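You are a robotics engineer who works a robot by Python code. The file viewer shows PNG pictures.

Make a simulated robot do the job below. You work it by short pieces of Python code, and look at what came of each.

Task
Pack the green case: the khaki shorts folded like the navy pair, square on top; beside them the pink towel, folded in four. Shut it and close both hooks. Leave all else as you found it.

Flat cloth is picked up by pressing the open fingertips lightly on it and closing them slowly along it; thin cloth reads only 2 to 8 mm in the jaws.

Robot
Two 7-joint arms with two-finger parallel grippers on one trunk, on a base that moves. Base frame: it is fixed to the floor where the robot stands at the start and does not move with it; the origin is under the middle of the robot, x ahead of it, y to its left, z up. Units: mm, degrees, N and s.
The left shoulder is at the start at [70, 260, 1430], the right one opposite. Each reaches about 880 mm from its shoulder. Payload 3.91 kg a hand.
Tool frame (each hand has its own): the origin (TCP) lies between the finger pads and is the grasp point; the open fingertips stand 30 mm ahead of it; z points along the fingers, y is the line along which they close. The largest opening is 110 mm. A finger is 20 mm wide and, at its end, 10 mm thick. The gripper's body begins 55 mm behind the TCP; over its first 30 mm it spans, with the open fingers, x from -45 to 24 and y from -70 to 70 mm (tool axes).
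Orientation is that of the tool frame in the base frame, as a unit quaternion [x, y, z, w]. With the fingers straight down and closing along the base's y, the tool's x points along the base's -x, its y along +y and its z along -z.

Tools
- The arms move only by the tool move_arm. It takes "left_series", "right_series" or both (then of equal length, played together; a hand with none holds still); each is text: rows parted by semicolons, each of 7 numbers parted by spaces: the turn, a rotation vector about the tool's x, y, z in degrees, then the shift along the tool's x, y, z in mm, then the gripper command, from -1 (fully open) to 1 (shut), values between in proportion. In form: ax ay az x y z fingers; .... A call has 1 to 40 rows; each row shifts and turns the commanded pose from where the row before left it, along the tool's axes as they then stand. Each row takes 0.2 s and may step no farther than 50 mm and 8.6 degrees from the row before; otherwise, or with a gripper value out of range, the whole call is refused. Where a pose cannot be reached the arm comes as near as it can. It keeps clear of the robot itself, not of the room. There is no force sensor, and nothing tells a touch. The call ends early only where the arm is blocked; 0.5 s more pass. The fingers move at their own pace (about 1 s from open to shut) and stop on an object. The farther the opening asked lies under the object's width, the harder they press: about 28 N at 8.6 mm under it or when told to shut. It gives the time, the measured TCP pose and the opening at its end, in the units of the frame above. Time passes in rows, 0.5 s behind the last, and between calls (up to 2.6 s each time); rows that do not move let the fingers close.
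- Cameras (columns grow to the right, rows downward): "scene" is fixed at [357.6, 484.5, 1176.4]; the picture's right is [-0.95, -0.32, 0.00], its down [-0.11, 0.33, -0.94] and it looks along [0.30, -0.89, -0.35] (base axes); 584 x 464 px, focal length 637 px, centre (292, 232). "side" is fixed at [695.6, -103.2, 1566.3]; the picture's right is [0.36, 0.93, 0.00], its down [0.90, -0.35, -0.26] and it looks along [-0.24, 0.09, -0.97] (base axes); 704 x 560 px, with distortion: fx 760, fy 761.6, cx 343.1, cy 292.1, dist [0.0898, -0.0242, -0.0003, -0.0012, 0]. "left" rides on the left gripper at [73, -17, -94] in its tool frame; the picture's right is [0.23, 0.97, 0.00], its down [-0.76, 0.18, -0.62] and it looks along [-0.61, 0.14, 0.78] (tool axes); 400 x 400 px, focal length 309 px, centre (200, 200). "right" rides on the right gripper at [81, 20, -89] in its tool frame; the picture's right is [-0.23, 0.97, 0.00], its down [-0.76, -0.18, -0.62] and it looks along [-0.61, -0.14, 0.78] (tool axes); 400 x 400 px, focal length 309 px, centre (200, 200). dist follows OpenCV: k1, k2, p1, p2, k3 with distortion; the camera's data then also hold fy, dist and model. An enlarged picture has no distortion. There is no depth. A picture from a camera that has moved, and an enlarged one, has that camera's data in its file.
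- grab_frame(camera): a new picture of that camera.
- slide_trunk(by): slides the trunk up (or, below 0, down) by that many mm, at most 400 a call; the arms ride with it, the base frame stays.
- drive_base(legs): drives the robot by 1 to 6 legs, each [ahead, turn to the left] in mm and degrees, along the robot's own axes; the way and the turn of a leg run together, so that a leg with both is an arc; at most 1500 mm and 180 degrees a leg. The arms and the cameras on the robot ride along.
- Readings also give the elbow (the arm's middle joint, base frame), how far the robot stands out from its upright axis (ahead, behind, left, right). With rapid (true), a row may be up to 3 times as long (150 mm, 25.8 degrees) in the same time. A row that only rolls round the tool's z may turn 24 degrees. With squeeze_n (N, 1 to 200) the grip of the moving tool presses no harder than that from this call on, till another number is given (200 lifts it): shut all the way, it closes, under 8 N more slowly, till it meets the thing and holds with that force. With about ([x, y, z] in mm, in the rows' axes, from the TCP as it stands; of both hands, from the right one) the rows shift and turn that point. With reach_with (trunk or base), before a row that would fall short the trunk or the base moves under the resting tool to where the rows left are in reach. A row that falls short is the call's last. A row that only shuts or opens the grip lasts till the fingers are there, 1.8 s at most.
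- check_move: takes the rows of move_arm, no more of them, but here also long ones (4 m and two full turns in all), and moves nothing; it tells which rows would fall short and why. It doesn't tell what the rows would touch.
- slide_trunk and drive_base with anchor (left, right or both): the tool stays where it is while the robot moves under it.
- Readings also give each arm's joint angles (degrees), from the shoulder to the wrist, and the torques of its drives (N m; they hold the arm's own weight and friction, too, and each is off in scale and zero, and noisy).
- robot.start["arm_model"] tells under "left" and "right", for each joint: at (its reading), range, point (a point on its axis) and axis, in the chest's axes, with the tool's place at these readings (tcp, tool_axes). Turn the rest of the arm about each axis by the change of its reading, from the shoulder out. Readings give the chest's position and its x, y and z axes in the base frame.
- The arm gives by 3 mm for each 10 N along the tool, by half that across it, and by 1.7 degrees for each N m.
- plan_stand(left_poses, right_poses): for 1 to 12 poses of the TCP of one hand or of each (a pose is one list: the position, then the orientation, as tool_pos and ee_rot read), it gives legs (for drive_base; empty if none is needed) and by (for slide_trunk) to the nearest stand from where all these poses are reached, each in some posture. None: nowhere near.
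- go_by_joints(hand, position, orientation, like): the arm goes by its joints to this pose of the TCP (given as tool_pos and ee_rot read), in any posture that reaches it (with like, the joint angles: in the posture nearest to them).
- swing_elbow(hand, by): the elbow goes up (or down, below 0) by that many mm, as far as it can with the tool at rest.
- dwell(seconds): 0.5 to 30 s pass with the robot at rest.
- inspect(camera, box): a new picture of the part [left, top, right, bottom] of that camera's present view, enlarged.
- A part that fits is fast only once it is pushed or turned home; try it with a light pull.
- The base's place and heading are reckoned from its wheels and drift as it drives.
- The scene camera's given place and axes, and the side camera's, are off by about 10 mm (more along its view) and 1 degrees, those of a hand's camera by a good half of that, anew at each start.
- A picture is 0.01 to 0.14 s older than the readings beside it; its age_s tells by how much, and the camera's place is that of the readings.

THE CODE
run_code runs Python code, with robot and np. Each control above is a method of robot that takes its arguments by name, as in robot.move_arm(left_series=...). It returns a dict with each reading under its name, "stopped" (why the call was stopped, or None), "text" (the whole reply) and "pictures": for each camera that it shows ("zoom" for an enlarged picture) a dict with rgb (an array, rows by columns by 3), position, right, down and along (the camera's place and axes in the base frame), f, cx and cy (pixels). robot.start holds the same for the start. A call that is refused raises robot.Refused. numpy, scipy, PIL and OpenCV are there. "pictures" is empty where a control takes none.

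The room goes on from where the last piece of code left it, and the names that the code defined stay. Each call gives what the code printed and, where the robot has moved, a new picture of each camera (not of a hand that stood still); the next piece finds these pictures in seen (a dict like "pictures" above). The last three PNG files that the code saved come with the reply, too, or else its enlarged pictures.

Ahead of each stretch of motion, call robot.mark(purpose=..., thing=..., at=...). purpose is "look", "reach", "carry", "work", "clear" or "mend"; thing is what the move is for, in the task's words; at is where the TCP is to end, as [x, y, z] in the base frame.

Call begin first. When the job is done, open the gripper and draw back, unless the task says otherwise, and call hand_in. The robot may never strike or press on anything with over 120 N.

Request:
begin()

```text
The code runs in /workdir/runs/start0.
time: 0.0
left_tool_pos: [514.5, 114.4, 984.5]
left_ee_rot: [0.0, 1.0, 0.0, 0.0]
left_gripper_width: 110.0
left_joint angles: [20.6, -6.7, -16.8, 90.0, -0.3, -111.5, 18.3]
left_joint torques: [19.95, -6.17, 0.06, 8.11, -0.06, 0.11, 0.09]
left_elbow: [230.0, 207.0, 1090.0]
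right_tool_pos: [532.6, -290.6, 922.9]
right_ee_rot: [0.001, 1.0, 0.0, 0.0]
right_gripper_width: 110.0
right_joint angles: [19.2, 1.7, 1.9, 82.1, 4.9, -101.3, -7.0]
right_joint torques: [19.18, -0.33, 0.13, 6.63, -0.07, 0.03, -0.04]
right_elbow: [223.0, -272.0, 1083.0]
trunk travel left (down, up): [-940.0, 0.0]
robot x, y, heading: [-4.3, -2.1, -0.1]
stands out: [580.0, 280.0, 320.0, 360.0]
chest position: [0.2, -0.1, 1429.9]
chest axes: [[1.0, 0.0, -0.0002], [0.0, 1.0, 0.0001], [0.0002, -0.0001, 1.0]]
at 0 s; pictures: scene, right, left, side
```

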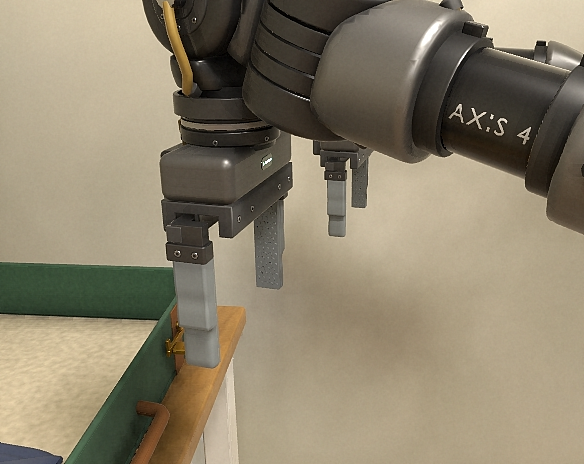

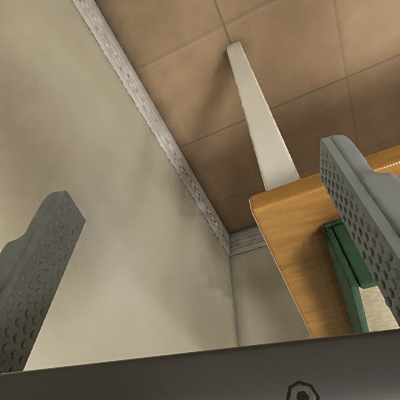

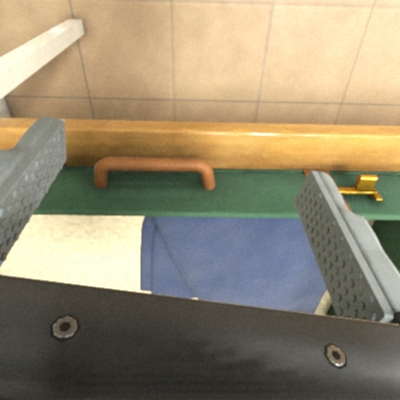

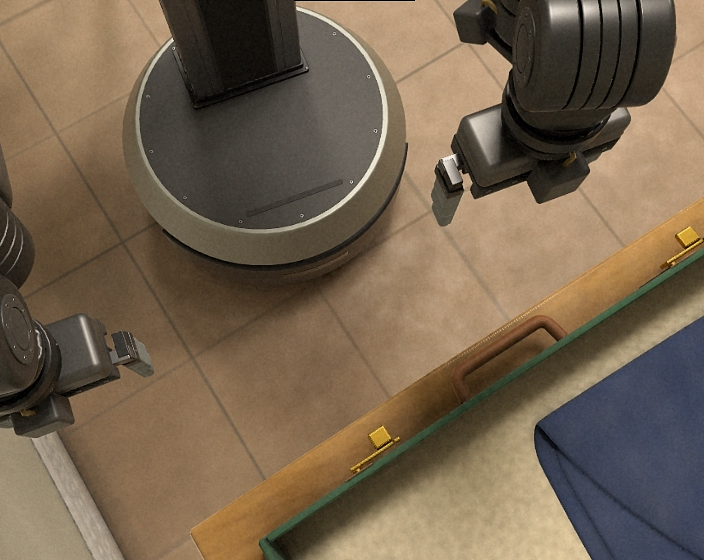

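```python
s=robot.start
for k,v in s.items():
    if k=='pictures':
        for c,p in v.items():
            print(c,{a:(b if a!='rgb' else b.shape) for a,b in p.items()})
    else: print(k,v)
print([m for m in dir(robot) if not m.startswith('_')])
```

```text
stopped None
text time: 0.0
left_tool_pos: [514.5, 114.4, 984.5]
left_ee_rot: [0.0, 1.0, 0.0, 0.0]
left_gripper_width: 110.0
left_joint angles: [20.6, -6.7, -16.8, 90.0, -0.3, -111.5, 18.3]
left_joint torques: [19.95, -6.17, 0.06, 8.11, -0.06, 0.11, 0.09]
left_elbow: [230.0, 207.0, 1090.0]
right_tool_pos: [532.6, -290.6, 922.9]
right_ee_rot: [0.001, 1.0, 0.0, 0.0]
right_gripper_width: 110.0
right_joint angles: [19.2, 1.7, 1.9, 82.1, 4.9, -101.3, -7.0]
right_joint torques: [19.18, -0.33, 0.13, 6.63, -0.07, 0.03, -0.04]
right_elbow: [223.0, -272.0, 1083.0]
trunk travel left (down, up): [-940.0, 0.0]
robot x, y, heading: [-4.3, -2.1, -0.1]
stands out: [580.0, 280.0, 320.0, 360.0]
chest position: [0.2, -0.1, 1429.9]
chest axes: [[1.0, 0.0, -0.0002], [0.0, 1.0, 0.0001], [0.0002, -0.0001, 1.0]]
time 0.0
left_tool_pos [514.5, 114.4, 984.5]
left_ee_rot [0.0, 1.0, 0.0, 0.0]
left_gripper_width 110.0
left_joint angles [20.6, -6.7, -16.8, 90.0, -0.3, -111.5, 18.3]
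left_joint torques [19.95, -6.17, 0.06, 8.11, -0.06, 0.11, 0.09]
left_elbow [230.0, 207.0, 1090.0]
right_tool_pos [532.6, -290.6, 922.9]
right_ee_rot [0.001, 1.0, 0.0, 0.0]
right_gripper_width 110.0
right_joint angles [19.2, 1.7, 1.9, 82.1, 4.9, -101.3, -7.0]
right_joint torques [19.18, -0.33, 0.13, 6.63, -0.07, 0.03, -0.04]
right_elbow [223.0, -272.0, 1083.0]
trunk travel left (down, up) [-940.0, 0.0]
robot x, y, heading [-4.3, -2.1, -0.1]
stands out [580.0, 280.0, 320.0, 360.0]
chest position [0.2, -0.1, 1429.9]
chest axes [[1.0, 0.0, -0.0002], [0.0, 1.0, 0.0001], [0.0002, -0.0001, 1.0]]
scene {'position': array([ 357.6,  484.5, 1176.4]), 'right': array([-0.9476, -0.3193,  0.    ]), 'down': array([-0.112 ,  0.3324, -0.9365]), 'along': array([ 0.299 , -0.8874, -0.3508]), 'f': 637.4, 'cx': 292.0, 'cy': 232.0, 'age_s': 0.114, 'rgb': (464, 584, 3)}
right {'position': array([ 452.5, -270.4, 1011.1]), 'right': array([ 2.289e-01,  9.734e-01, -3.000e-04]), 'down': array([ 0.7612, -0.1788,  0.6233]), 'along': array([ 0.6067, -0.1429, -0.782 ]), 'f': 308.6, 'cx': 200.0, 'cy': 200.0, 'age_s': 0.023, 'rgb': (400, 400, 3)}
left {'position': array([ 441.9,   97. , 1078.2]), 'right': array([-0.2257,  0.9742, -0.    ]), 'down': array([0.7606, 0.1763, 0.6249]), 'along': array([ 0.6088,  0.141 , -0.7807]), 'f': 308.6, 'cx': 200.0, 'cy': 200.0, 'age_s': 0.048, 'rgb': (400, 400, 3)}
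side {'position': array([ 695.6, -103.2, 1566.3]), 'right': array([0.36  , 0.9329, 0.    ]), 'down': array([ 0.9015, -0.3479, -0.2575]), 'along': array([-0.2403,  0.0927, -0.9663]), 'f': 760.0, 'cx': 343.1, 'cy': 292.1, 'fy': 761.6, 'dist': array([ 0.0898, -0.0242, -0.0003, -0.0012,  0.    ]), 'model': 'radial', 'age_s': 0.088, 'rgb': (560, 704, 3)}
arm_model {'left': {'at': [20.6, -6.65, -16.81, 89.98, -0.33, -111.54, 18.33], 'range': [[-66.0, 170.0], [-23.0, 147.0], [-147.0, 147.0], [2.0, 144.0], [-84.0, 84.0], [-115.0, 115.0], [-172.0, 172.0]], 'point': [[69.8, 187.9, 0.1], [69.8, 260.2, 0.1], [109.5, 247.1, -105.5], [229.5, 207.5, -340.3], [445.6, 137.2, -283.7], [514.0, 114.5, -255.2], [514.0, 114.5, -310.2]], 'axis': [[0.0, -1.0, 0.0001], [0.936, 0.0, 0.352], [-0.3496, 0.1159, 0.9297], [-0.3097, -0.9508, 0.002], [-0.3494, 0.1158, 0.9298], [-0.3148, -0.9491, -0.0001], [-0.001, 0.0002, 1.0]], 'slides': [False, False, False, False, False, False, False], 'tcp': [514.2, 114.5, -445.2], 'tool_axes': [[-1.0, 0.0004, -0.001], [0.0004, 1.0, -0.0002], [0.001, -0.0002, -1.0]]}, 'right': {'at': [19.17, 1.66, 1.85, 82.05, 4.9, -101.3, -6.98], 'range': [[-66.0, 170.0], [-23.0, 147.0], [-147.0, 147.0], [2.0, 144.0], [-84.0, 84.0], [-115.0, 115.0], [-172.0, 172.0]], 'point': [[69.8, -187.7, 0.1], [69.8, -260.1, 0.1], [107.1, -263.3, -107.1], [223.3, -272.0, -346.9], [456.8, -281.1, -331.9], [532.2, -290.5, -316.7], [532.3, -290.5, -371.7]], 'axis': [[0.0, -1.0, 0.0001], [-0.9445, 0.0, -0.3286], [0.3284, -0.029, -0.9441], [-0.04, -0.9991, 0.0167], [0.1948, -0.0242, -0.9805], [-0.1236, -0.9923, -0.0001], [0.0003, 0.0, -1.0]], 'slides': [False, False, False, False, False, False, False], 'tcp': [532.3, -290.5, -506.7], 'tool_axes': [[-1.0, 0.0021, -0.0003], [0.0021, 1.0, 0.0], [0.0003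, 0.0, -1.0]]}}
['Refused', 'start']
at 0 s; pictures: none, as the robot has not moved
```

```python
import numpy as np, cv2
from PIL import Image
from scipy.spatial.transform import Rotation as R, Slerp
np.set_printoptions(precision=1,suppress=True,linewidth=150)
def ray(p,u,v):
    if 'dist' in p and p.get('dist') is not None:
        K=np.array([[p['f'],0,p['cx']],[0,p['fy'],p['cy']],[0,0,1]])
        x,y=cv2.undistortPoints(np.array([[[u,v]]],float),K,np.array(p['dist'],float))[0,0]
    else:
        x=(u-p['cx'])/p['f'];y=(v-p['cy'])/p.get('fy',p['f'])
    d=np.array(p['along'])+x*np.array(p['right'])+y*np.array(p['down'])
    return np.array(p['position'],float),d/np.linalg.norm(d)
def onz(p,u,v,z):
    o,d=ray(p,u,v);return o+d*(z-o[2])/d[2]
def onax(p,u,v,ax,val):
    o,d=ray(p,u,v);return o+d*(val-o[ax])/d[ax]
def proj(p,X):
    X=np.array(X,float)-p['position'];c=np.array([X@p['right'],X@p['down'],X@p['along']])
    x,y=c[0]/c[2],c[1]/c[2]
    if p.get('dist') is not None:
        k1,k2,p1,p2,k3=p['dist'];r2=x*x+y*y;f=1+k1*r2+k2*r2*r2+k3*r2**3
        x,y=x*f+2*p1*x*y+p2*(r2+2*x*x),y*f+p1*(r2+2*y*y)+2*p2*x*y
    return np.array([p['cx']+p['f']*x,p['cy']+p.get('fy',p['f'])*y])
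def tri(*obs):
    A=np.zeros((3,3));b=np.zeros(3);rs=[]
    for p,u,v in obs:
        o,d=ray(p,u,v);M=np.eye(3)-np.outer(d,d);A+=M;b+=M@o;rs.append((o,M))
    X=np.linalg.solve(A,b)
    return X,[round(float(np.linalg.norm(M@(X-o))),1) for o,M in rs]
def save(p,name,sc=2):
    im=Image.fromarray(np.asarray(p['rgb']).astype(np.uint8));im=im.resize((im.width*sc,im.height*sc),Image.BICUBIC);im.save(name)
P0=robot.start['pictures']
z=robot.inspect(camera='side',box=[240,380,420,560]); Z1=z['pictures']['zoom']
print({a:(b if a!='rgb' else b.shape) for a,b in Z1.items()})
z=robot.inspect(camera='scene',box=[100,260,260,464]); Z2=z['pictures']['zoom']
z=robot.inspect(camera='left',box=[280,140,400,260]); Z3=z['pictures']['zoom']
print(tri((P0['side'],380,437),(P0['scene'],172,343)))
print(tri((P0['side'],190,531),(P0['scene'],245,307),(P0['right'],250,198)))
print(tri((P0['side'],686,238),(P0['left'],368,183)))
print(tri((P0['side'],535,428),(P0['left'],145,217)))
```

```text
{'position': array([ 695.6, -103.2, 1566.3]), 'right': array([0.4, 0.9, 0. ]), 'down': array([ 0.9, -0.3, -0.3]), 'along': array([-0.2,  0.1, -1. ]), 'f': 2415.8, 'cx': 393.2, 'cy': -278.1, 'age_s': 0.088, 'rgb': (563, 704, 3)}
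(array([664.5, -46.6, 824.5]), [7.9, 7.9])
(array([ 671.9, -262. ,  753.7]), [3.3, 9.4, 8.5])
(array([583.7, 312.6, 817.7]), [3.4, 3.4])
(array([701.5,  92.7, 800.4]), [4.7, 4.7])
at 0 s; pictures: 002_zoom.png, 003_zoom.png, 004_zoom.png
```

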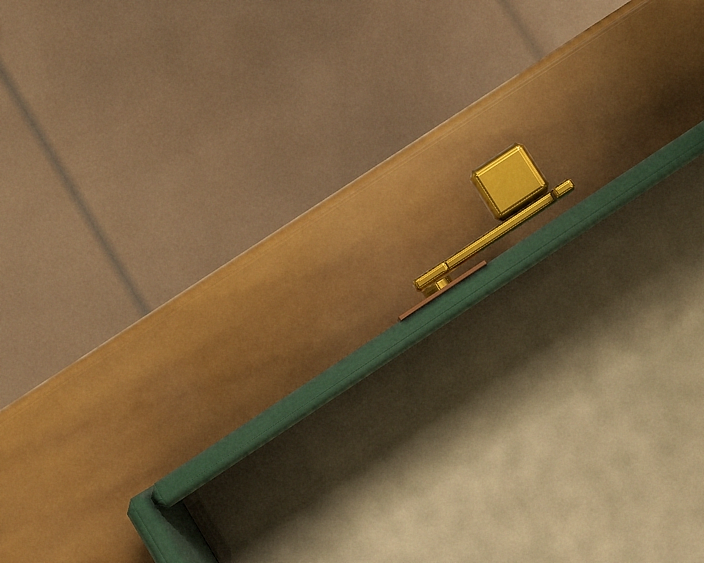

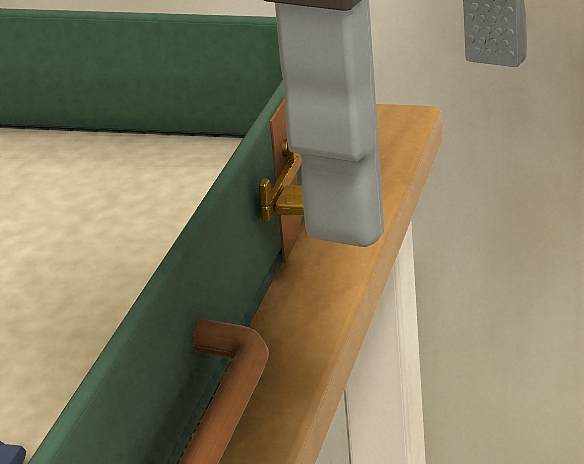

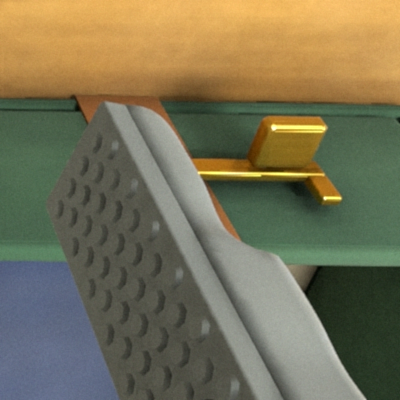

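```python
ST={'last':robot.start}
def meas(h,r=None):
    r=r or ST['last']
    return np.array(r[h+'_tool_pos'],float),R.from_quat(r[h+'_ee_rot'])
CMD={h:list(meas(h))+[-1.0] for h in('left','right')}
DOWN=R.from_quat([0,1,0,0])
def ori(yaw=0,pitch=0,roll=0):
    # fingers down; pitch>0: fingers lean ahead (along yawed x); roll>0: fingers lean to the left
    return R.from_euler('z',yaw,degrees=True)*R.from_euler('x',roll,degrees=True)*R.from_euler('y',-pitch,degrees=True)*DOWN
def g_of(w): return float(np.clip(1-2*w/110.,-1,1))
def rows_from(start,poses):
    p,r,_=start;out=[]
    for q,s,g in poses:
        rv=(r.inv()*s).as_rotvec(degrees=True);t=r.inv().apply(np.array(q,float)-p)
        out.append(' '.join('%.3f'%x for x in list(rv)+list(t)+[g]));p,r=np.array(q,float),s
    return out
def path(start,wps,v=40,w=7.5,n=None,blend=0,ease=True):
    # dense polyline through wps [(pos,rot,grip)], corners rounded, then sampled in rows
    K=[(np.array(start[0],float),start[1],start[2])]
    for q,s,g in wps: K.append((K[-1][0] if q is None else np.array(q,float),K[-1][1] if s is None else s,K[-1][2] if g is None else g))
    cost=[max(np.linalg.norm(b[0]-a[0])/v,np.degrees((a[1].inv()*b[1]).magnitude())/w,1e-3) for a,b in zip(K,K[1:])]
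    T=np.r_[0,np.cumsum(cost)];sl=Slerp(T,R.concatenate([k[1] for k in K]))
    PP=np.array([k[0] for k in K]);GG=np.array([k[2] for k in K])
    def pos(t): return np.array([np.interp(t,T,PP[:,i]) for i in range(3)])
    if n is None: n=int(np.ceil(T[-1]+(1.0 if ease else 0)))
    n=max(n,1);u=np.arange(1,n+1)/n
    if ease and n>2:
        a=min(0.45,1.0/n*1.0);vm=1/(1-a)
        u=np.where(u<a,vm*u*u/(2*a),np.where(u>1-a,1-vm*(1-u)**2/(2*a),vm*(u-a/2)))
    out=[]
    for t in u*T[-1]:
        t=min(t,T[-1]);b=min(blend/v,t,T[-1]-t)
        q=np.mean([pos(x) for x in np.linspace(t-b,t+b,11)],0) if b>0 else pos(t)
        out.append((q,sl([t])[0],float(np.interp(t,T,GG))))
    return out
def show(r):
    print('t',r.get('time'),'stopped',r.get('stopped'))
    for h in('left','right'):
        p,s=meas(h,r);print(' ',h,p,'err',p-CMD[h][0],'%.1fdeg'%np.degrees((s.inv()*CMD[h][1]).magnitude()),'w',r[h+'_gripper_width'],'j',r[h+'_joint angles'])
def play(L=None,Rr=None,quiet=False,**kw):
    n=max(len(L or []),len(Rr or []))
    if L: L=L+[L[-1]]*(n-len(L))
    if Rr: Rr=Rr+[Rr[-1]]*(n-len(Rr))
    for i in range(0,n,40):
        a={}
        if L: a['left_series']='; '.join(rows_from(CMD['left'],L[i:i+40]))
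        if Rr: a['right_series']='; '.join(rows_from(CMD['right'],Rr[i:i+40]))
        r=robot.move_arm(**a,**kw);ST['last']=r
        if L: CMD['left']=list(L[i:i+40][-1])
        if Rr: CMD['right']=list(Rr[i:i+40][-1])
        if r['stopped']:
            print(r['text']);show(r)
            for h in('left','right'): CMD[h][0],CMD[h][1]=meas(h)
            return r
    if not quiet: show(r)
    return r
def sync():
    for h in('left','right'): CMD[h][0],CMD[h][1]=meas(h)
def chk(L=None,Rr=None):
    a={}
    if L: a['left_series']='; '.join(rows_from(CMD['left'],L))
    if Rr: a['right_series']='; '.join(rows_from(CMD['right'],Rr))
    r=robot.check_move(**a);print(r['text']);return r
L=path(CMD['left'],[([450,330,1330],ori(25,5),-1)])
print(len(L));chk(L)
```

```text
12
left hand would fall short: row 1, 2, 3, 4, 5, 6, 7, 8, 9, 10, 11, 12 (row 1: the arm would meet the robot's body; short by 9.0 mm and 1.0 degrees; another posture of the arm reaches the last pose; with reach_with the robot looks for a place from which the rows are in reach)
at 0 s; pictures: scene, side
```

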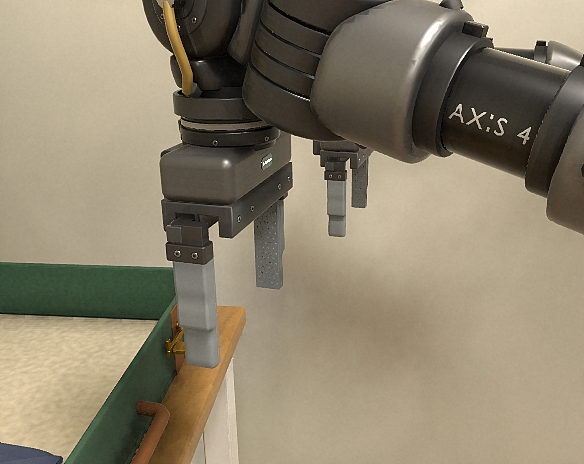

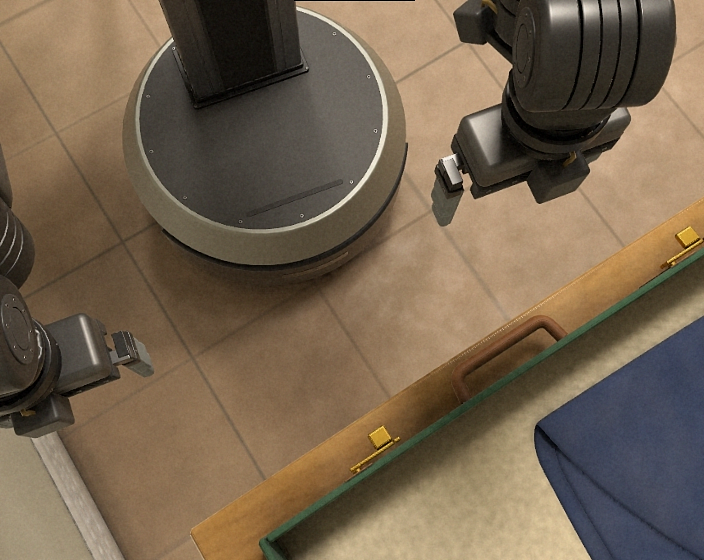

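```python
AM=robot.start['arm_model']
def fk(h,q,allp=False):
    m=AM[h];Rm=np.eye(3);t=np.zeros(3);pts=[];axs=[]
    for i in range(7):
        a=np.array(m['axis'][i]);a=a/np.linalg.norm(a);p=np.array(m['point'][i])
        pts.append(Rm@p+t);axs.append(Rm@a)
        Ri=R.from_rotvec(a*np.radians(q[i]-m['at'][i])).as_matrix()
        t=t+Rm@(p-Ri@p);Rm=Rm@Ri
    P=Rm@np.array(m['tcp'])+t;O=Rm@np.array(m['tool_axes']).T
    return (P,O,np.array(pts),np.array(axs)) if allp else (P,O)
for h in('left','right'):
    print(h,fk(h,[0]*7,True))
for pos,o in [([480,330,1200],ori(25,30)),([520,330,1250],ori(25,35)),([520,300,1200],ori(25,20)),([560,350,1300],ori(25,40))]:
    L=path(CMD['left'],[(pos,o,-1)]);print(pos);chk(L)
```

```text
left (array([  69.9,  260.2, -877.9]), array([[-1.,  0.,  0.],
       [ 0.,  1., -0.],
       [-0., -0., -1.]]), array([[  69.8,  187.9,    0.1],
       [  69.8,  260.2,    0.1],
       [  69.8,  260.3, -113.5],
       [ 100.8,  260.2, -378.3],
       [  69.9,  260.2, -610.4],
       [  69.9,  260.2, -687.9],
       [  69.8,  260.2, -742.9]]), array([[ 0., -1.,  0.],
       [ 1., -0.,  0.],
       [-0.,  0.,  1.],
       [-0., -1.,  0.],
       [ 1.,  0.,  0.],
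       [ 0., -1.,  0.],
       [-0.,  0.,  1.]]))
right (array([  70. , -260. , -877.8]), array([[-1.,  0.,  0.],
       [ 0.,  1., -0.],
       [-0., -0., -1.]]), array([[  69.8, -187.7,    0.1],
       [  69.8, -260.1,    0.1],
       [  69.8, -260. , -113.4],
       [ 100.9, -260. , -378.2],
       [  69.9, -260. , -610.4],
       [  69.9, -260. , -687.8],
       [  70. , -260. , -742.8]]), array([[ 0., -1.,  0.],
       [-1.,  0., -0.],
       [ 0., -0., -1.],
       [-0., -1., -0.],
       [-1.,  0., -0.],
       [-0., -1.,  0.],
       [ 0., -0., -1.]]))
[480, 330, 1200]
left hand would fall short: row 2, 3, 4, 5, 6, 7, 8 (row 2: joint 6 at its end (1 is at the shoulder); short by 8.0 mm and 1.0 degrees; another posture of the arm reaches the last pose; with reach_with the robot looks for a place from which the rows are in reach)
[520, 330, 1250]
left hand would fall short: row 2, 3, 4, 5, 6, 7, 8 (row 2: joint 6 at its end (1 is at the shoulder); short by 10.0 mm and 1.0 degrees; another posture of the arm reaches the last pose; with reach_with the robot looks for a place from which the rows are in reach)
[520, 300, 1200]
left hand would fall short: row 2, 3, 4, 5, 6, 7, 8, 9 (row 2: joint 6 at its end (1 is at the shoulder); short by 13.0 mm and 1.0 degrees; another posture of the arm reaches the last pose; with reach_with the robot looks for a place from which the rows are in reach)
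[560, 350, 1300]
left hand would fall short: row 2, 3, 4, 5, 6, 7 (row 2: joint 6 at its end (1 is at the shoulder); short by 9.0 mm and 1.0 degrees; another posture of the arm reaches the last pose; with reach_with the robot looks for a place from which the rows are in reach)
at 0 s; pictures: scene, side
```

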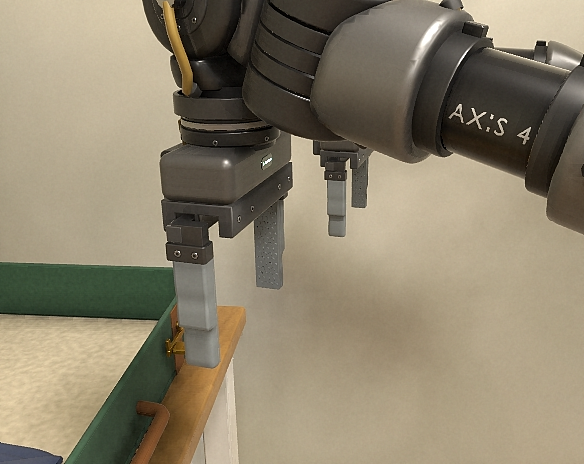

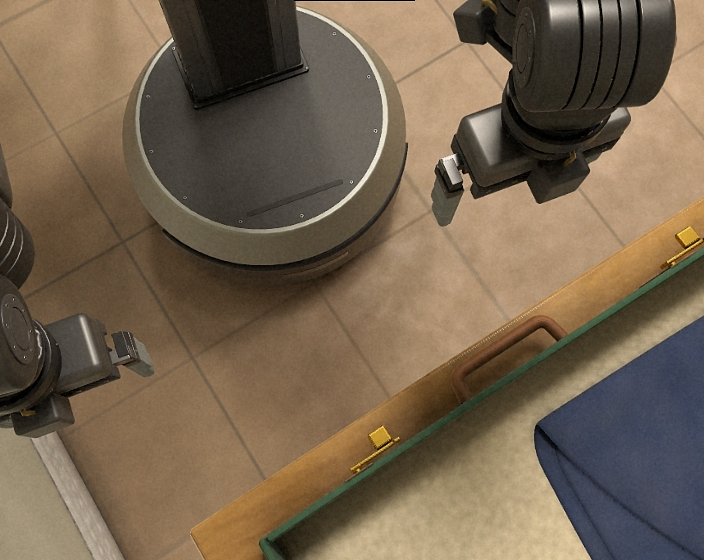

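```python
def lean(yaw,ahead,left=0,head=0):
    # yawed fingers-down hand, then leaned toward heading 'head' by 'ahead' and to its left by 'left'
    H=R.from_euler('z',head,degrees=True)
    return H*R.from_euler('x',left,degrees=True)*R.from_euler('y',-ahead,degrees=True)*R.from_euler('z',yaw,degrees=True)*DOWN
def campose(h,pos,rot):
    p0=P0[h];t0,r0=meas(h,robot.start)
    f=lambda v:rot.apply(r0.inv().apply(v))
    return dict(position=np.array(pos)+f(p0['position']-t0),right=f(p0['right']),down=f(p0['down']),along=f(p0['along']),f=308.6,cx=200,cy=200)
for wps in [[([560,170,1030],lean(10,18),-1),([600,380,1250],lean(55,40),-1)],
            [([560,170,1030],lean(10,18),-1),([600,350,1200],lean(55,30),-1)],
            [([560,170,1030],lean(10,18),-1),([620,330,1300],lean(70,45),-1)]]:
    L=path(CMD['left'],wps,blend=40);r=chk(L);c=campose('left',*wps[-1][:2])
    print(c['position'],[onz(c,u,v,750)[:2] for u,v in[(0,0),(400,0),(200,150),(0,280),(400,300)]])
```

```text
every row is in reach
[ 518.8  310.5 1304.2] [array([1930.6,  162.2]), array([665.8, 464.9]), array([1226.4,  771.4]), array([-4935.9, -2304.3]), array([ 664.6, 1257.5])]
every row is in reach
[ 529.4  280.5 1267.5] [array([1376.1,  183.5]), array([573.4, 420.3]), array([994.3, 637.2]), array([7577.7, 3651.1]), array([ 572.3, 1138.6])]
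every row is in reach
[ 547.7  255.8 1360.3] [array([2679. ,  320.5]), array([735. , 349.3]), array([1247.8,  775.6]), array([-6111.8, -4879.2]), array([570.3, 991. ])]
at 0 s; pictures: scene, side
```

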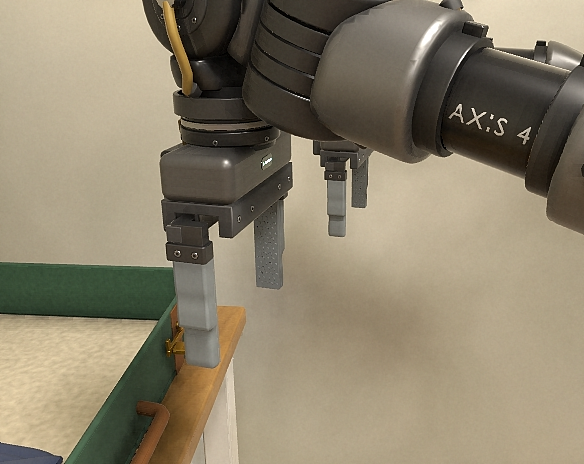

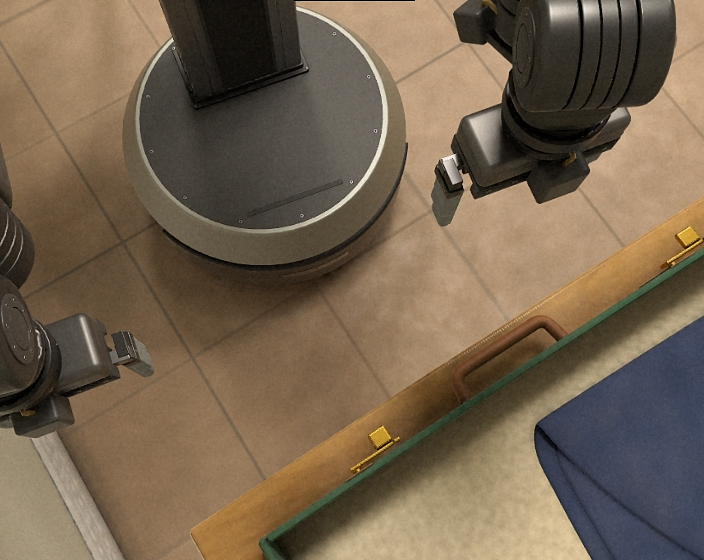

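```python
PIC={}
def keep(name,cam,r=None):
    p=(r or robot.grab_frame(camera=cam))['pictures'][cam];PIC[name]=p;return p
def upright(p,name,sc=2):
    im=Image.fromarray(np.asarray(p['rgb']).astype(np.uint8));im=im.resize((im.width*sc,im.height*sc),Image.BICUBIC).rotate(180);im.save(name)
robot.mark(purpose='look',thing='khaki shorts and pink towel',at=[580,380,1200])
r=play(path(CMD['left'],[([555,180,1040],lean(0,16),-1),([570,240,1100],lean(5,22),-1)],blend=30))
keep('a1','left');save(PIC['a1'],'a1.png')
L=path(CMD['left'],[([580,380,1200],lean(70,30),-1)]);chk(L)
```

```text
t 1.4 stopped None
  left [ 560.7  201.8 1061.9] err [ -9.3 -38.2 -38.1] 5.1deg w 110.0 j [21.0, -2.2, -6.3, 104.5, -6.4, -107.6, 14.2]
  right [ 532.8 -290.9  922.6] err [ 0.2 -0.3 -0.3] 0.0deg w 110.0 j [19.2, 1.7, 1.9, 82.0, 4.9, -101.3, -7.0]
every row is in reach
at 1 s; pictures: scene, left, side, a1.png
```

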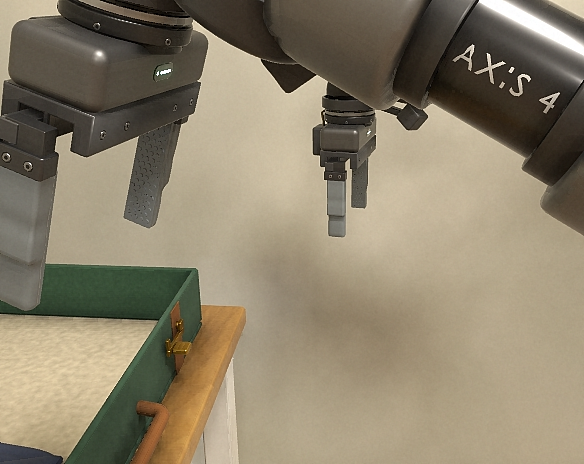

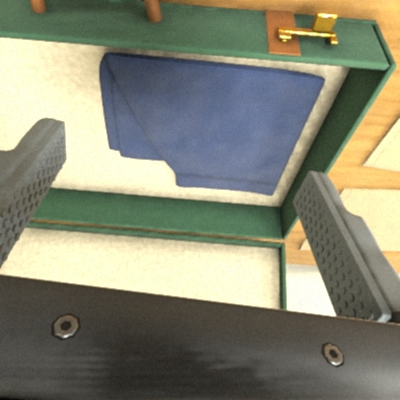

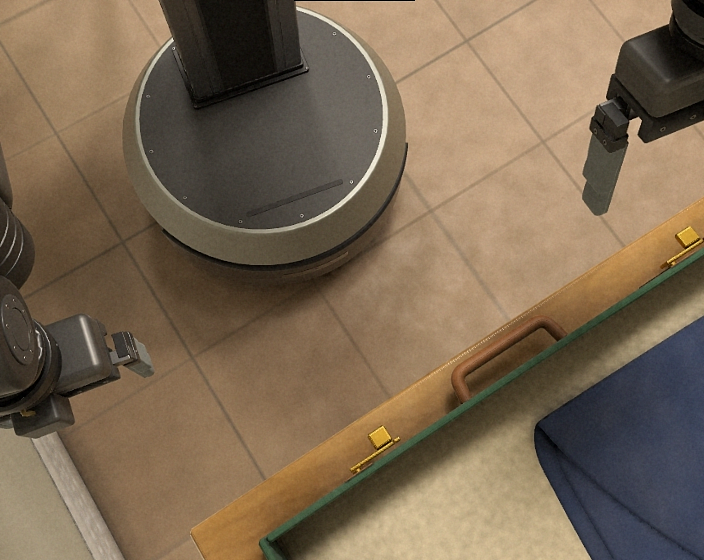

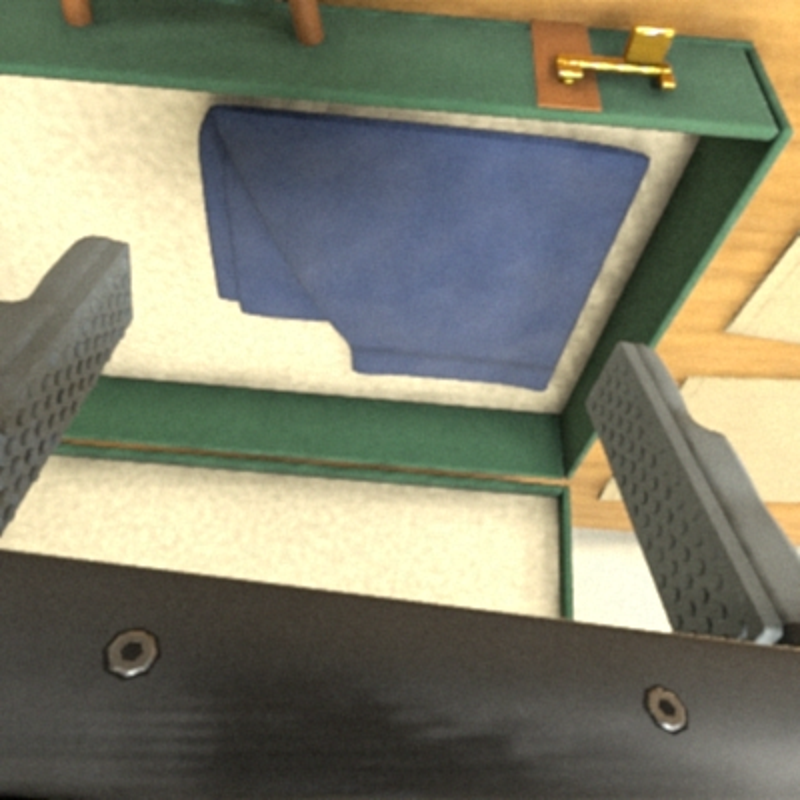

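```python
print(r['text']);print([k for k in r.keys()])
```

```text
time: 1.4
left_tool_pos: [560.7, 201.8, 1061.9]
left_ee_rot: [-0.014, 0.987, -0.001, 0.158]
left_gripper_width: 110.0
left_joint angles: [21.0, -2.2, -6.3, 104.5, -6.4, -107.6, 14.2]
left_joint torques: [21.07, -1.67, 0.51, 6.98, 0.04, 0.18, 0.17]
left_elbow: [234.0, 242.0, 1088.0]
left hand out of reach, approached as far as the arm can: row 5 (row 5: the arm would meet the robot's body; short by 36.0 mm and 3.0 degrees)
right_tool_pos: [532.8, -290.9, 922.6]
right_ee_rot: [0.001, 1.0, 0.0, 0.0]
right_gripper_width: 110.0
right_joint angles: [19.2, 1.7, 1.9, 82.0, 4.9, -101.3, -7.0]
right_joint torques: [18.21, 0.34, -0.12, 6.77, -0.13, 0.0, -0.04]
right_elbow: [224.0, -272.0, 1083.0]
left joints allow a turn about the tool's z of: [0.0, -190.0]
trunk travel left (down, up): [-940.0, 0.0]
robot x, y, heading: [-4.3, -2.1, -0.1]
stands out: [580.0, 280.0, 320.0, 360.0]
chest position: [0.4, -0.4, 1429.6]
chest axes: [[1.0, 0.0, -0.0003], [0.0, 1.0, 0.0003], [0.0003, -0.0003, 1.0]]
['stopped', 'text', 'time', 'left_tool_pos', 'left_ee_rot', 'left_gripper_width', 'left_joint angles', 'left_joint torques', 'left_elbow', 'left hand out of reach, approached as far as the arm can', 'right_tool_pos', 'right_ee_rot', 'right_gripper_width', 'right_joint angles', 'right_joint torques', 'right_elbow', "left joints allow a turn about the tool's z of", 'trunk travel left (down, up)', 'robot x, y, heading', 'stands out', 'chest position', 'chest axes', 'pictures']
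at 1 s; pictures: none, as the robot has not moved
```

```python
def chk(L=None,Rr=None,pr=True):
    n=max(len(L or []),len(Rr or []));a={}
    if L: L=L+[L[-1]]*(n-len(L));a['left_series']='; '.join(rows_from(CMD['left'],L[:40]))
    if Rr: Rr=Rr+[Rr[-1]]*(n-len(Rr));a['right_series']='; '.join(rows_from(CMD['right'],Rr[:40]))
    r=robot.check_move(**a);ok='every row is in reach' in r['text']
    if pr or not ok: print(r['text'])
    return ok
def play(L=None,Rr=None,quiet=False,check=True,**kw):
    n=max(len(L or []),len(Rr or []))
    if L: L=L+[L[-1]]*(n-len(L))
    if Rr: Rr=Rr+[Rr[-1]]*(n-len(Rr))
    for i in range(0,n,40):
        a={};l=L[i:i+40] if L else None;rr=Rr[i:i+40] if Rr else None
        if check and not chk(l,rr,False): raise RuntimeError('not in reach; nothing moved')
        if L: a['left_series']='; '.join(rows_from(CMD['left'],l))
        if Rr: a['right_series']='; '.join(rows_from(CMD['right'],rr))
        r=robot.move_arm(**a,**kw);ST['last']=r
        if L: CMD['left']=list(l[-1])
        if Rr: CMD['right']=list(rr[-1])
        if r['stopped'] or 'out of reach' in r['text']:
            print(r['text']);show(r);sync();raise RuntimeError('move ended early')
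    if not quiet: show(r)
    return r
sync()
L=path(CMD['left'],[([585,260,1100],lean(25,25),-1),([590,380,1200],lean(70,30),-1)],blend=40)
r=play(L);keep('a2','left');save(PIC['a2'],'a2.png')
```

```text
left hand would fall short: row 11 (row 11: joint 6 at its end (1 is at the shoulder); short by 3.0 mm and 1.0 degrees; another posture of the arm reaches the last pose; with reach_with the robot looks for a place from which the rows are in reach)
Traceback (most recent call last):
  File "code8", line 27, in <module>
    r=play(L);keep('a2','left');save(PIC['a2'],'a2.png')
  File "code8", line 15, in play
    if check and not chk(l,rr,False): raise RuntimeError('not in reach; nothing moved')
                                      ^^^^^^^^^^^^^^^^^^^^^^^^^^^^^^^^^^^^^^^^^^^^^^^^^
RuntimeError: not in reach; nothing moved
at 1 s; pictures: scene, side
```

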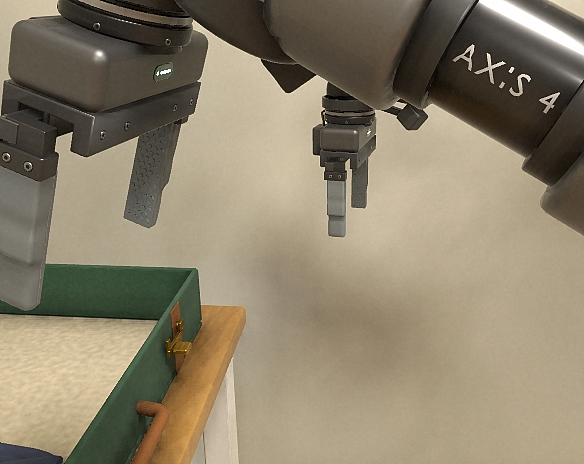

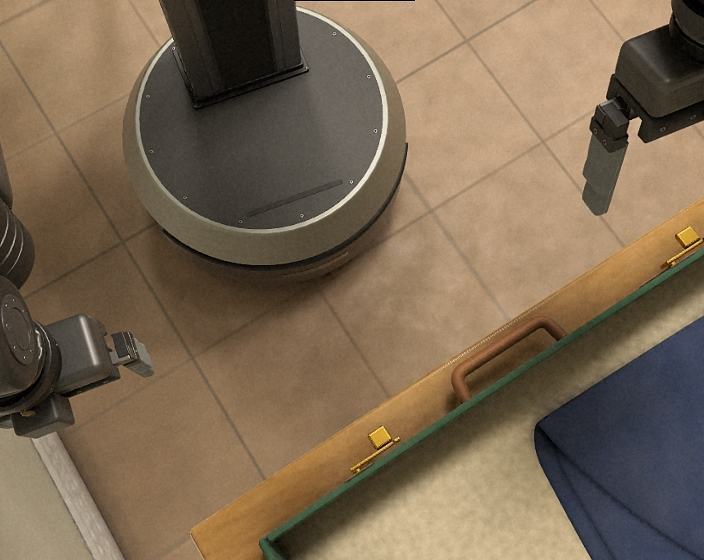

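```python
L=path(CMD['left'],[([585,260,1100],lean(25,25),-1),([585,400,1170],lean(65,30),-1)],blend=40)
r=play(L);keep('a2','left');save(PIC['a2'],'a2.png')
```

```text
t 3.9 stopped None
  left [ 583.8  401.2 1169.4] err [-1.2  1.2 -0.6] 0.7deg w 110.0 j [30.6, 5.1, 17.2, 109.1, 13.8, -111.8, 35.3]
  right [ 532.6 -290.6  922.8] err [-0.2  0.3  0.2] 0.0deg w 110.0 j [19.2, 1.7, 1.9, 82.0, 4.9, -101.3, -7.0]
at 4 s; pictures: scene, left, side, a2.png
```

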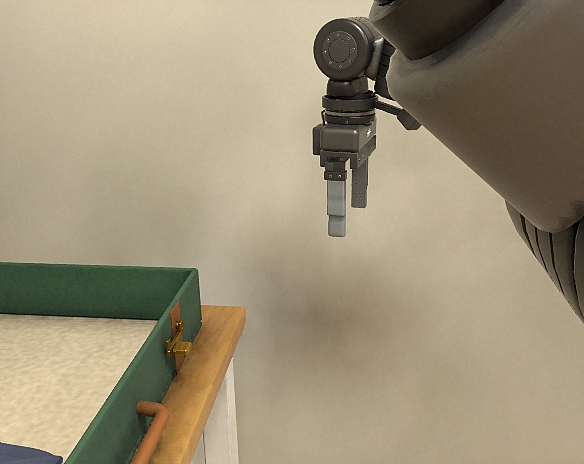

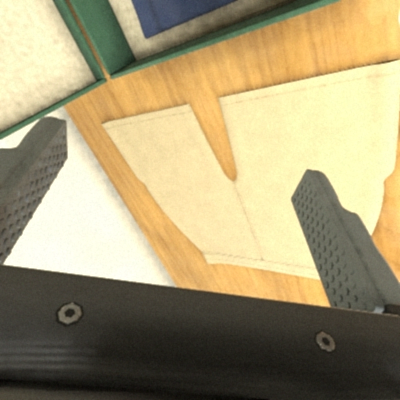

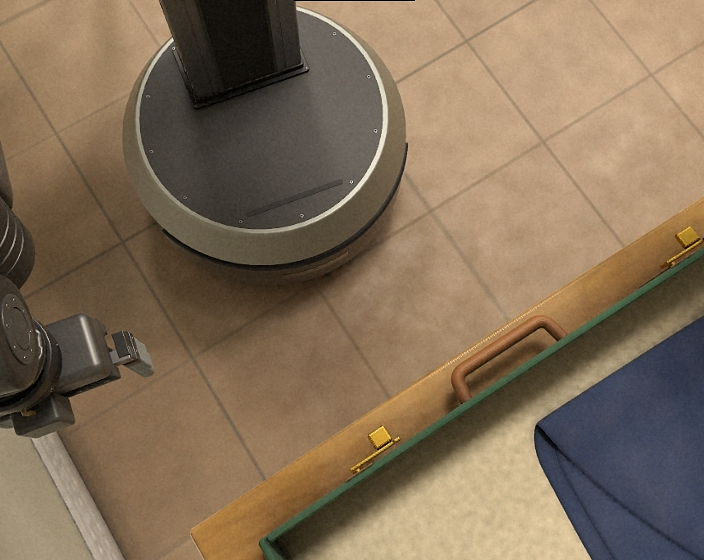

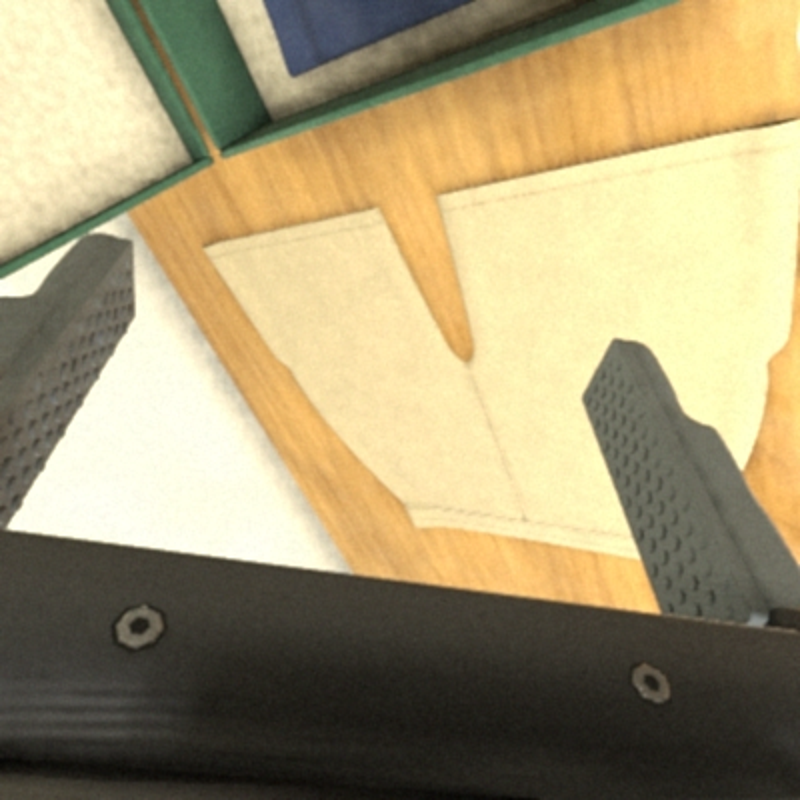

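```python
a1,a2=PIC['a1'],PIC['a2']
def t2(*o): return tri(*[(p,u/2-.25,v/2-.25) for p,u,v in o])
print('khaki',t2((a1,600,498),(a2,204,246)),t2((a1,686,378),(a2,380,208)),t2((a1,726,331),(a2,439,195)))
print('navy',t2((a1,545,389),(a2,294,76)))
print('case back left top',t2((a1,570,477),(a2,220,155)))
print('case back left floor',t2((a1,560,413),(a2,271,122)))
print('navy near right',tri((a1,106,53),(P0['left'],145,217),(P0['side'],535,428)))
print('hook tab',tri((a1,325,22),(P0['left'],367,183),(P0['side'],686,238)))
print('case FR top',tri((P0['scene'],197,268),(P0['side'],260,541),(P0['right'],323,224)))
def ortho(p,z,x0,x1,y0,y1,sc=1.,th=0,org=(0,0),grid=50):
    # view from above: up = +X, left = +Y of a frame turned by th
    H=int((x1-x0)*sc);W=int((y1-y0)*sc)
    X,Y=np.meshgrid(x1-(np.arange(H)+.5)/sc,y1-(np.arange(W)+.5)/sc,indexing='ij')
    c,s=np.cos(np.radians(th)),np.sin(np.radians(th))
    Pw=np.stack([org[0]+c*X-s*Y,org[1]+s*X+c*Y,np.full_like(X,z)],-1)-p['position']
    a=Pw@p['along'];x=Pw@p['right']/a;y=Pw@p['down']/a
    if p.get('dist') is not None:
        k1,k2,p1,p2,k3=p['dist'];r2=x*x+y*y;f=1+k1*r2+k2*r2*r2
        x,y=x*f+2*p1*x*y+p2*(r2+2*x*x),y*f+p1*(r2+2*y*y)+2*p2*x*y
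    u=p['cx']+p['f']*x;v=p['cy']+p.get('fy',p['f'])*y;u[a<=0]=-1e4
    im=cv2.remap(np.asarray(p['rgb']).astype(np.uint8),u.astype(np.float32),v.astype(np.float32),cv2.INTER_CUBIC)
    if grid:
        ov=im.copy()
        for gx in np.arange(np.ceil(x0/grid)*grid,x1,grid):
            k=int((x1-gx)*sc);cv2.line(ov,(0,k),(W,k),(255,0,0),1)
        for gy in np.arange(np.ceil(y0/grid)*grid,y1,grid):
            k=int((y1-gy)*sc);cv2.line(ov,(k,0),(k,H),(255,0,0),1)
        im=cv2.addWeighted(im,.75,ov,.25,0)
        for gx in np.arange(np.ceil(x0/grid)*grid,x1,grid): cv2.putText(im,'%d'%gx,(2,int((x1-gx)*sc)-2),0,.4,(0,255,255),1)
        for gy in np.arange(np.ceil(y0/grid)*grid,y1,grid): cv2.putText(im,'%d'%gy,(int((y1-gy)*sc)+2,12),0,.4,(0,255,255),1)
    return im
Image.fromarray(ortho(a2,750,500,1300,100,1100,1.,13)).save('o2.png')
Image.fromarray(ortho(a1,765,500,1300,-450,550,1.,13)).save('o1.png')
```

```text
khaki (array([1178. ,  614.1,  745.3]), [6.6, 6.6]) (array([891.3, 555.2, 743.4]), [1.3, 1.3]) (array([814.6, 539.1, 748.9]), [3.1, 3.1])
navy (array([942.3, 423.7, 756.9]), [2.9, 2.9])
case back left top (array([995.3, 470.7, 825.7]), [5.5, 5.5])
case back left floor (array([997.1, 466.3, 745. ]), [4.9, 4.9])
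navy near right (array([701.5,  95.1, 793.1]), [5.7, 7.5, 4.2])
hook tab (array([583.9, 310.6, 819.2]), [1.1, 3.4, 4.4])
case FR top (array([ 700.8, -196.7,  815.5]), [30.7, 8.0, 32.7])
at 4 s; pictures: o2.png, o1.png
```

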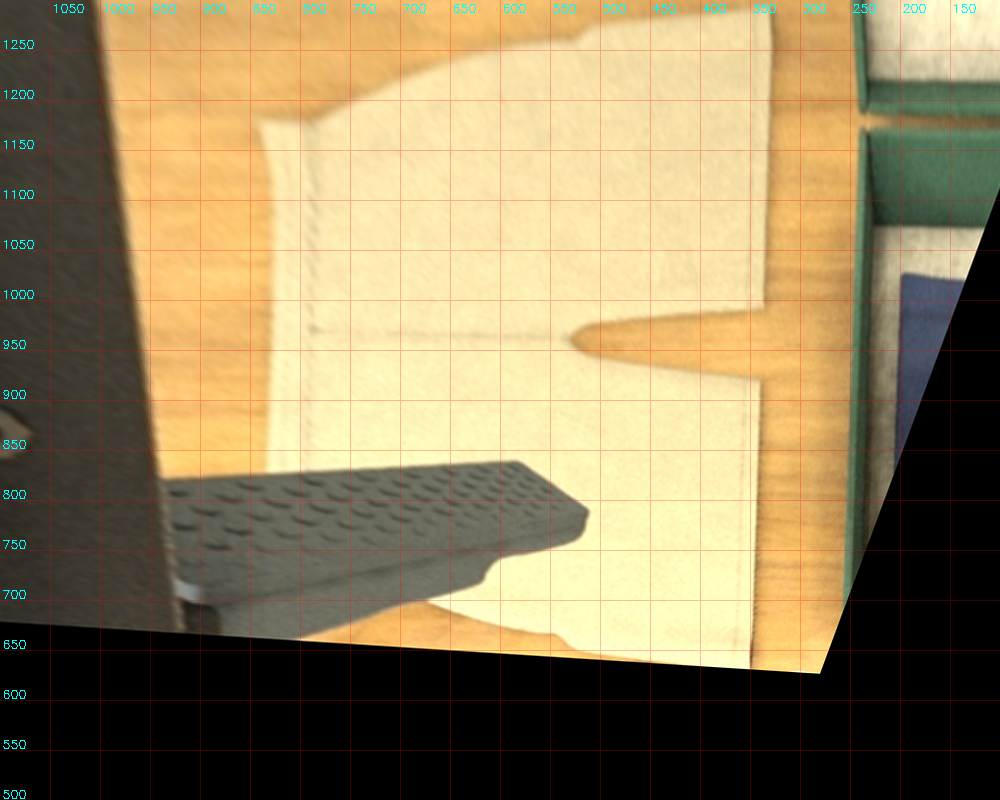

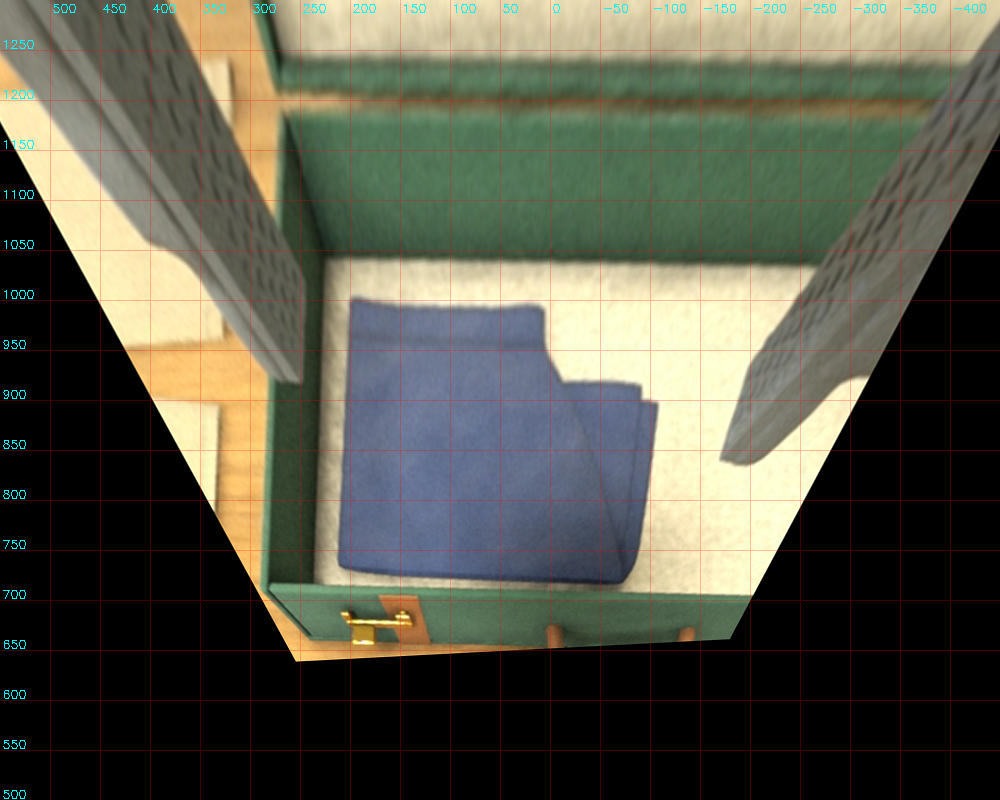

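```python
sd=P0['side']
print('table edge side',onz(sd,190,531,745),onz(sd,703,198,745))
print('table edge left',onz(P0['left'],100,121,745),onz(P0['left'],399,126,745))
print('case front top',onz(sd,268,541,828),onz(sd,703,252,828),onz(a1,1,40,828),onz(a1,388,67,828))
for z in(250,300,350): print('column',z,onz(sd,197,107,z),onz(sd,308,70,z),onz(sd,148,95,z),onz(sd,376,131,z),onz(sd,241,222,z))
print('walls',onz(P0['right'],231,256,0),onz(P0['right'],70,0,0),'leg',onz(P0['right'],235,44,0))
for pos,o in [([560,520,1220],lean(85,28,22)),([540,560,1220],lean(80,22,28)),([560,520,1250],lean(85,30,25))]:
    L=path(CMD['left'],[(pos,o,-1)]);chk(L);c=campose('left',pos,o)
    print(c['position'],[onz(c,u,v,745)[:2] for u,v in[(0,0),(400,0),(200,150),(0,200),(400,200)]])
```

```text
table edge side [ 670.1 -260.8  745. ] [535.6 396.5 745. ]
table edge left [614.5  19.1 745. ] [542.5 357.3 745. ]
case front top [ 707.  -181.3  828. ] [603.2 319.1 828. ] [688.9  -0.5 828. ] [602.1 390.5 828. ]
column 250 [ -70.1 -104.9  250. ] [-68.4 119.2 250. ] [-126.  -183.4  250. ] [ 97.2 194.5 250. ] [ 177.2 -103.7  250. ]
column 300 [ -41.  -104.8  300. ] [-39.4 110.8 300. ] [ -94.8 -180.3  300. ] [119.9 183.2 300. ] [ 196.9 -103.6  300. ]
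column 350 [ -11.9 -104.8  350. ] [-10.3 102.3 350. ] [ -63.6 -177.3  350. ] [142.6 171.9 350. ] [ 216.6 -103.6  350. ]
walls [1613.1 -387.6    0. ] [ 467.  -643.1    0. ] leg [ 680.9 -217.1    0. ]
every row is in reach
[ 525.7  418.6 1273.8] [array([1470.7,  823.9]), array([515.3, 644.7]), array([ 854.2, 1128.3]), array([3953.1, 3696.2]), array([ 332.5, 1029.3])]
every row is in reach
[ 509.1  452.6 1263.2] [array([1292.7,  859.1]), array([436.1, 771.3]), array([ 828. , 1315.8]), array([4028.3, 3773.5]), array([ 210.6, 1317.4])]
every row is in reach
[ 522.7  416.5 1297.3] [array([1642.9,  901.2]), array([533. , 687.6]), array([ 930.7, 1257.7]), array([8309.2, 7676.9]), array([ 337.7, 1121. ])]
at 4 s; pictures: scene, side
```

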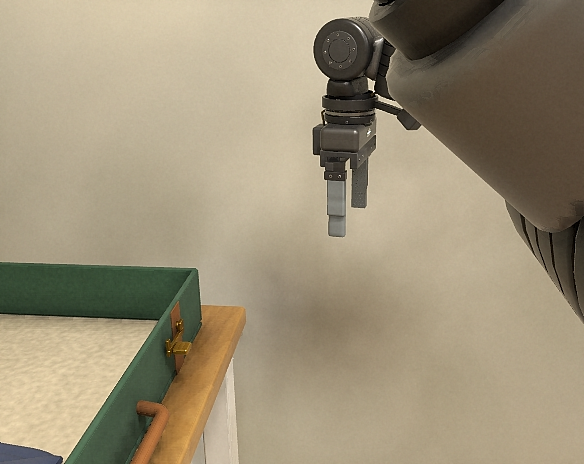

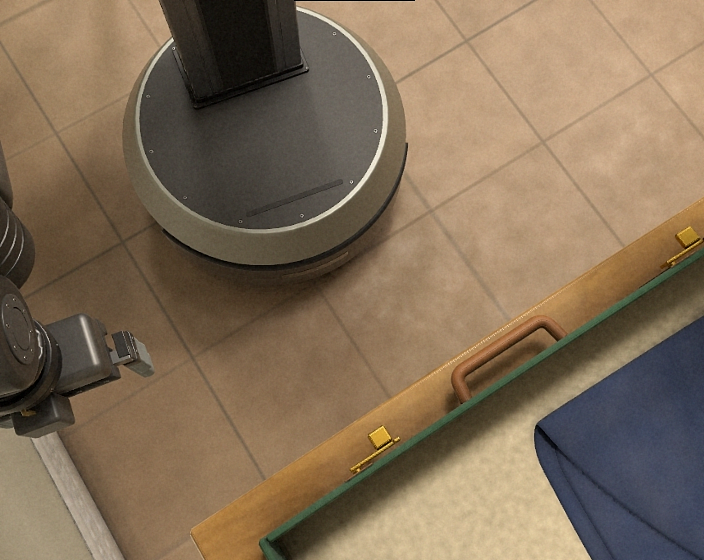

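```python
robot.mark(purpose='look',thing='pink towel',at=[540,560,1220])
r=play(path(CMD['left'],[([540,560,1220],lean(85,20,25),-1)]));keep('a3','left');save(PIC['a3'],'a3.png')
TH=11.9
Image.fromarray(ortho(PIC['a3'],745,400,1400,600,1900,.8,TH,grid=100)).save('o3.png')
```

```text
t 5.6 stopped None
  left [ 538.2  561.  1219.1] err [-1.8  1.  -0.9] 0.6deg w 110.0 j [29.8, 28.8, 12.0, 106.4, 9.3, -114.9, 52.0]
  right [ 532.7 -290.7  922.8] err [-0.1  0.2  0.2] 0.0deg w 110.0 j [19.2, 1.7, 1.9, 82.0, 4.9, -101.3, -7.0]
at 6 s; pictures: scene, left, side, a3.png, o3.png
```

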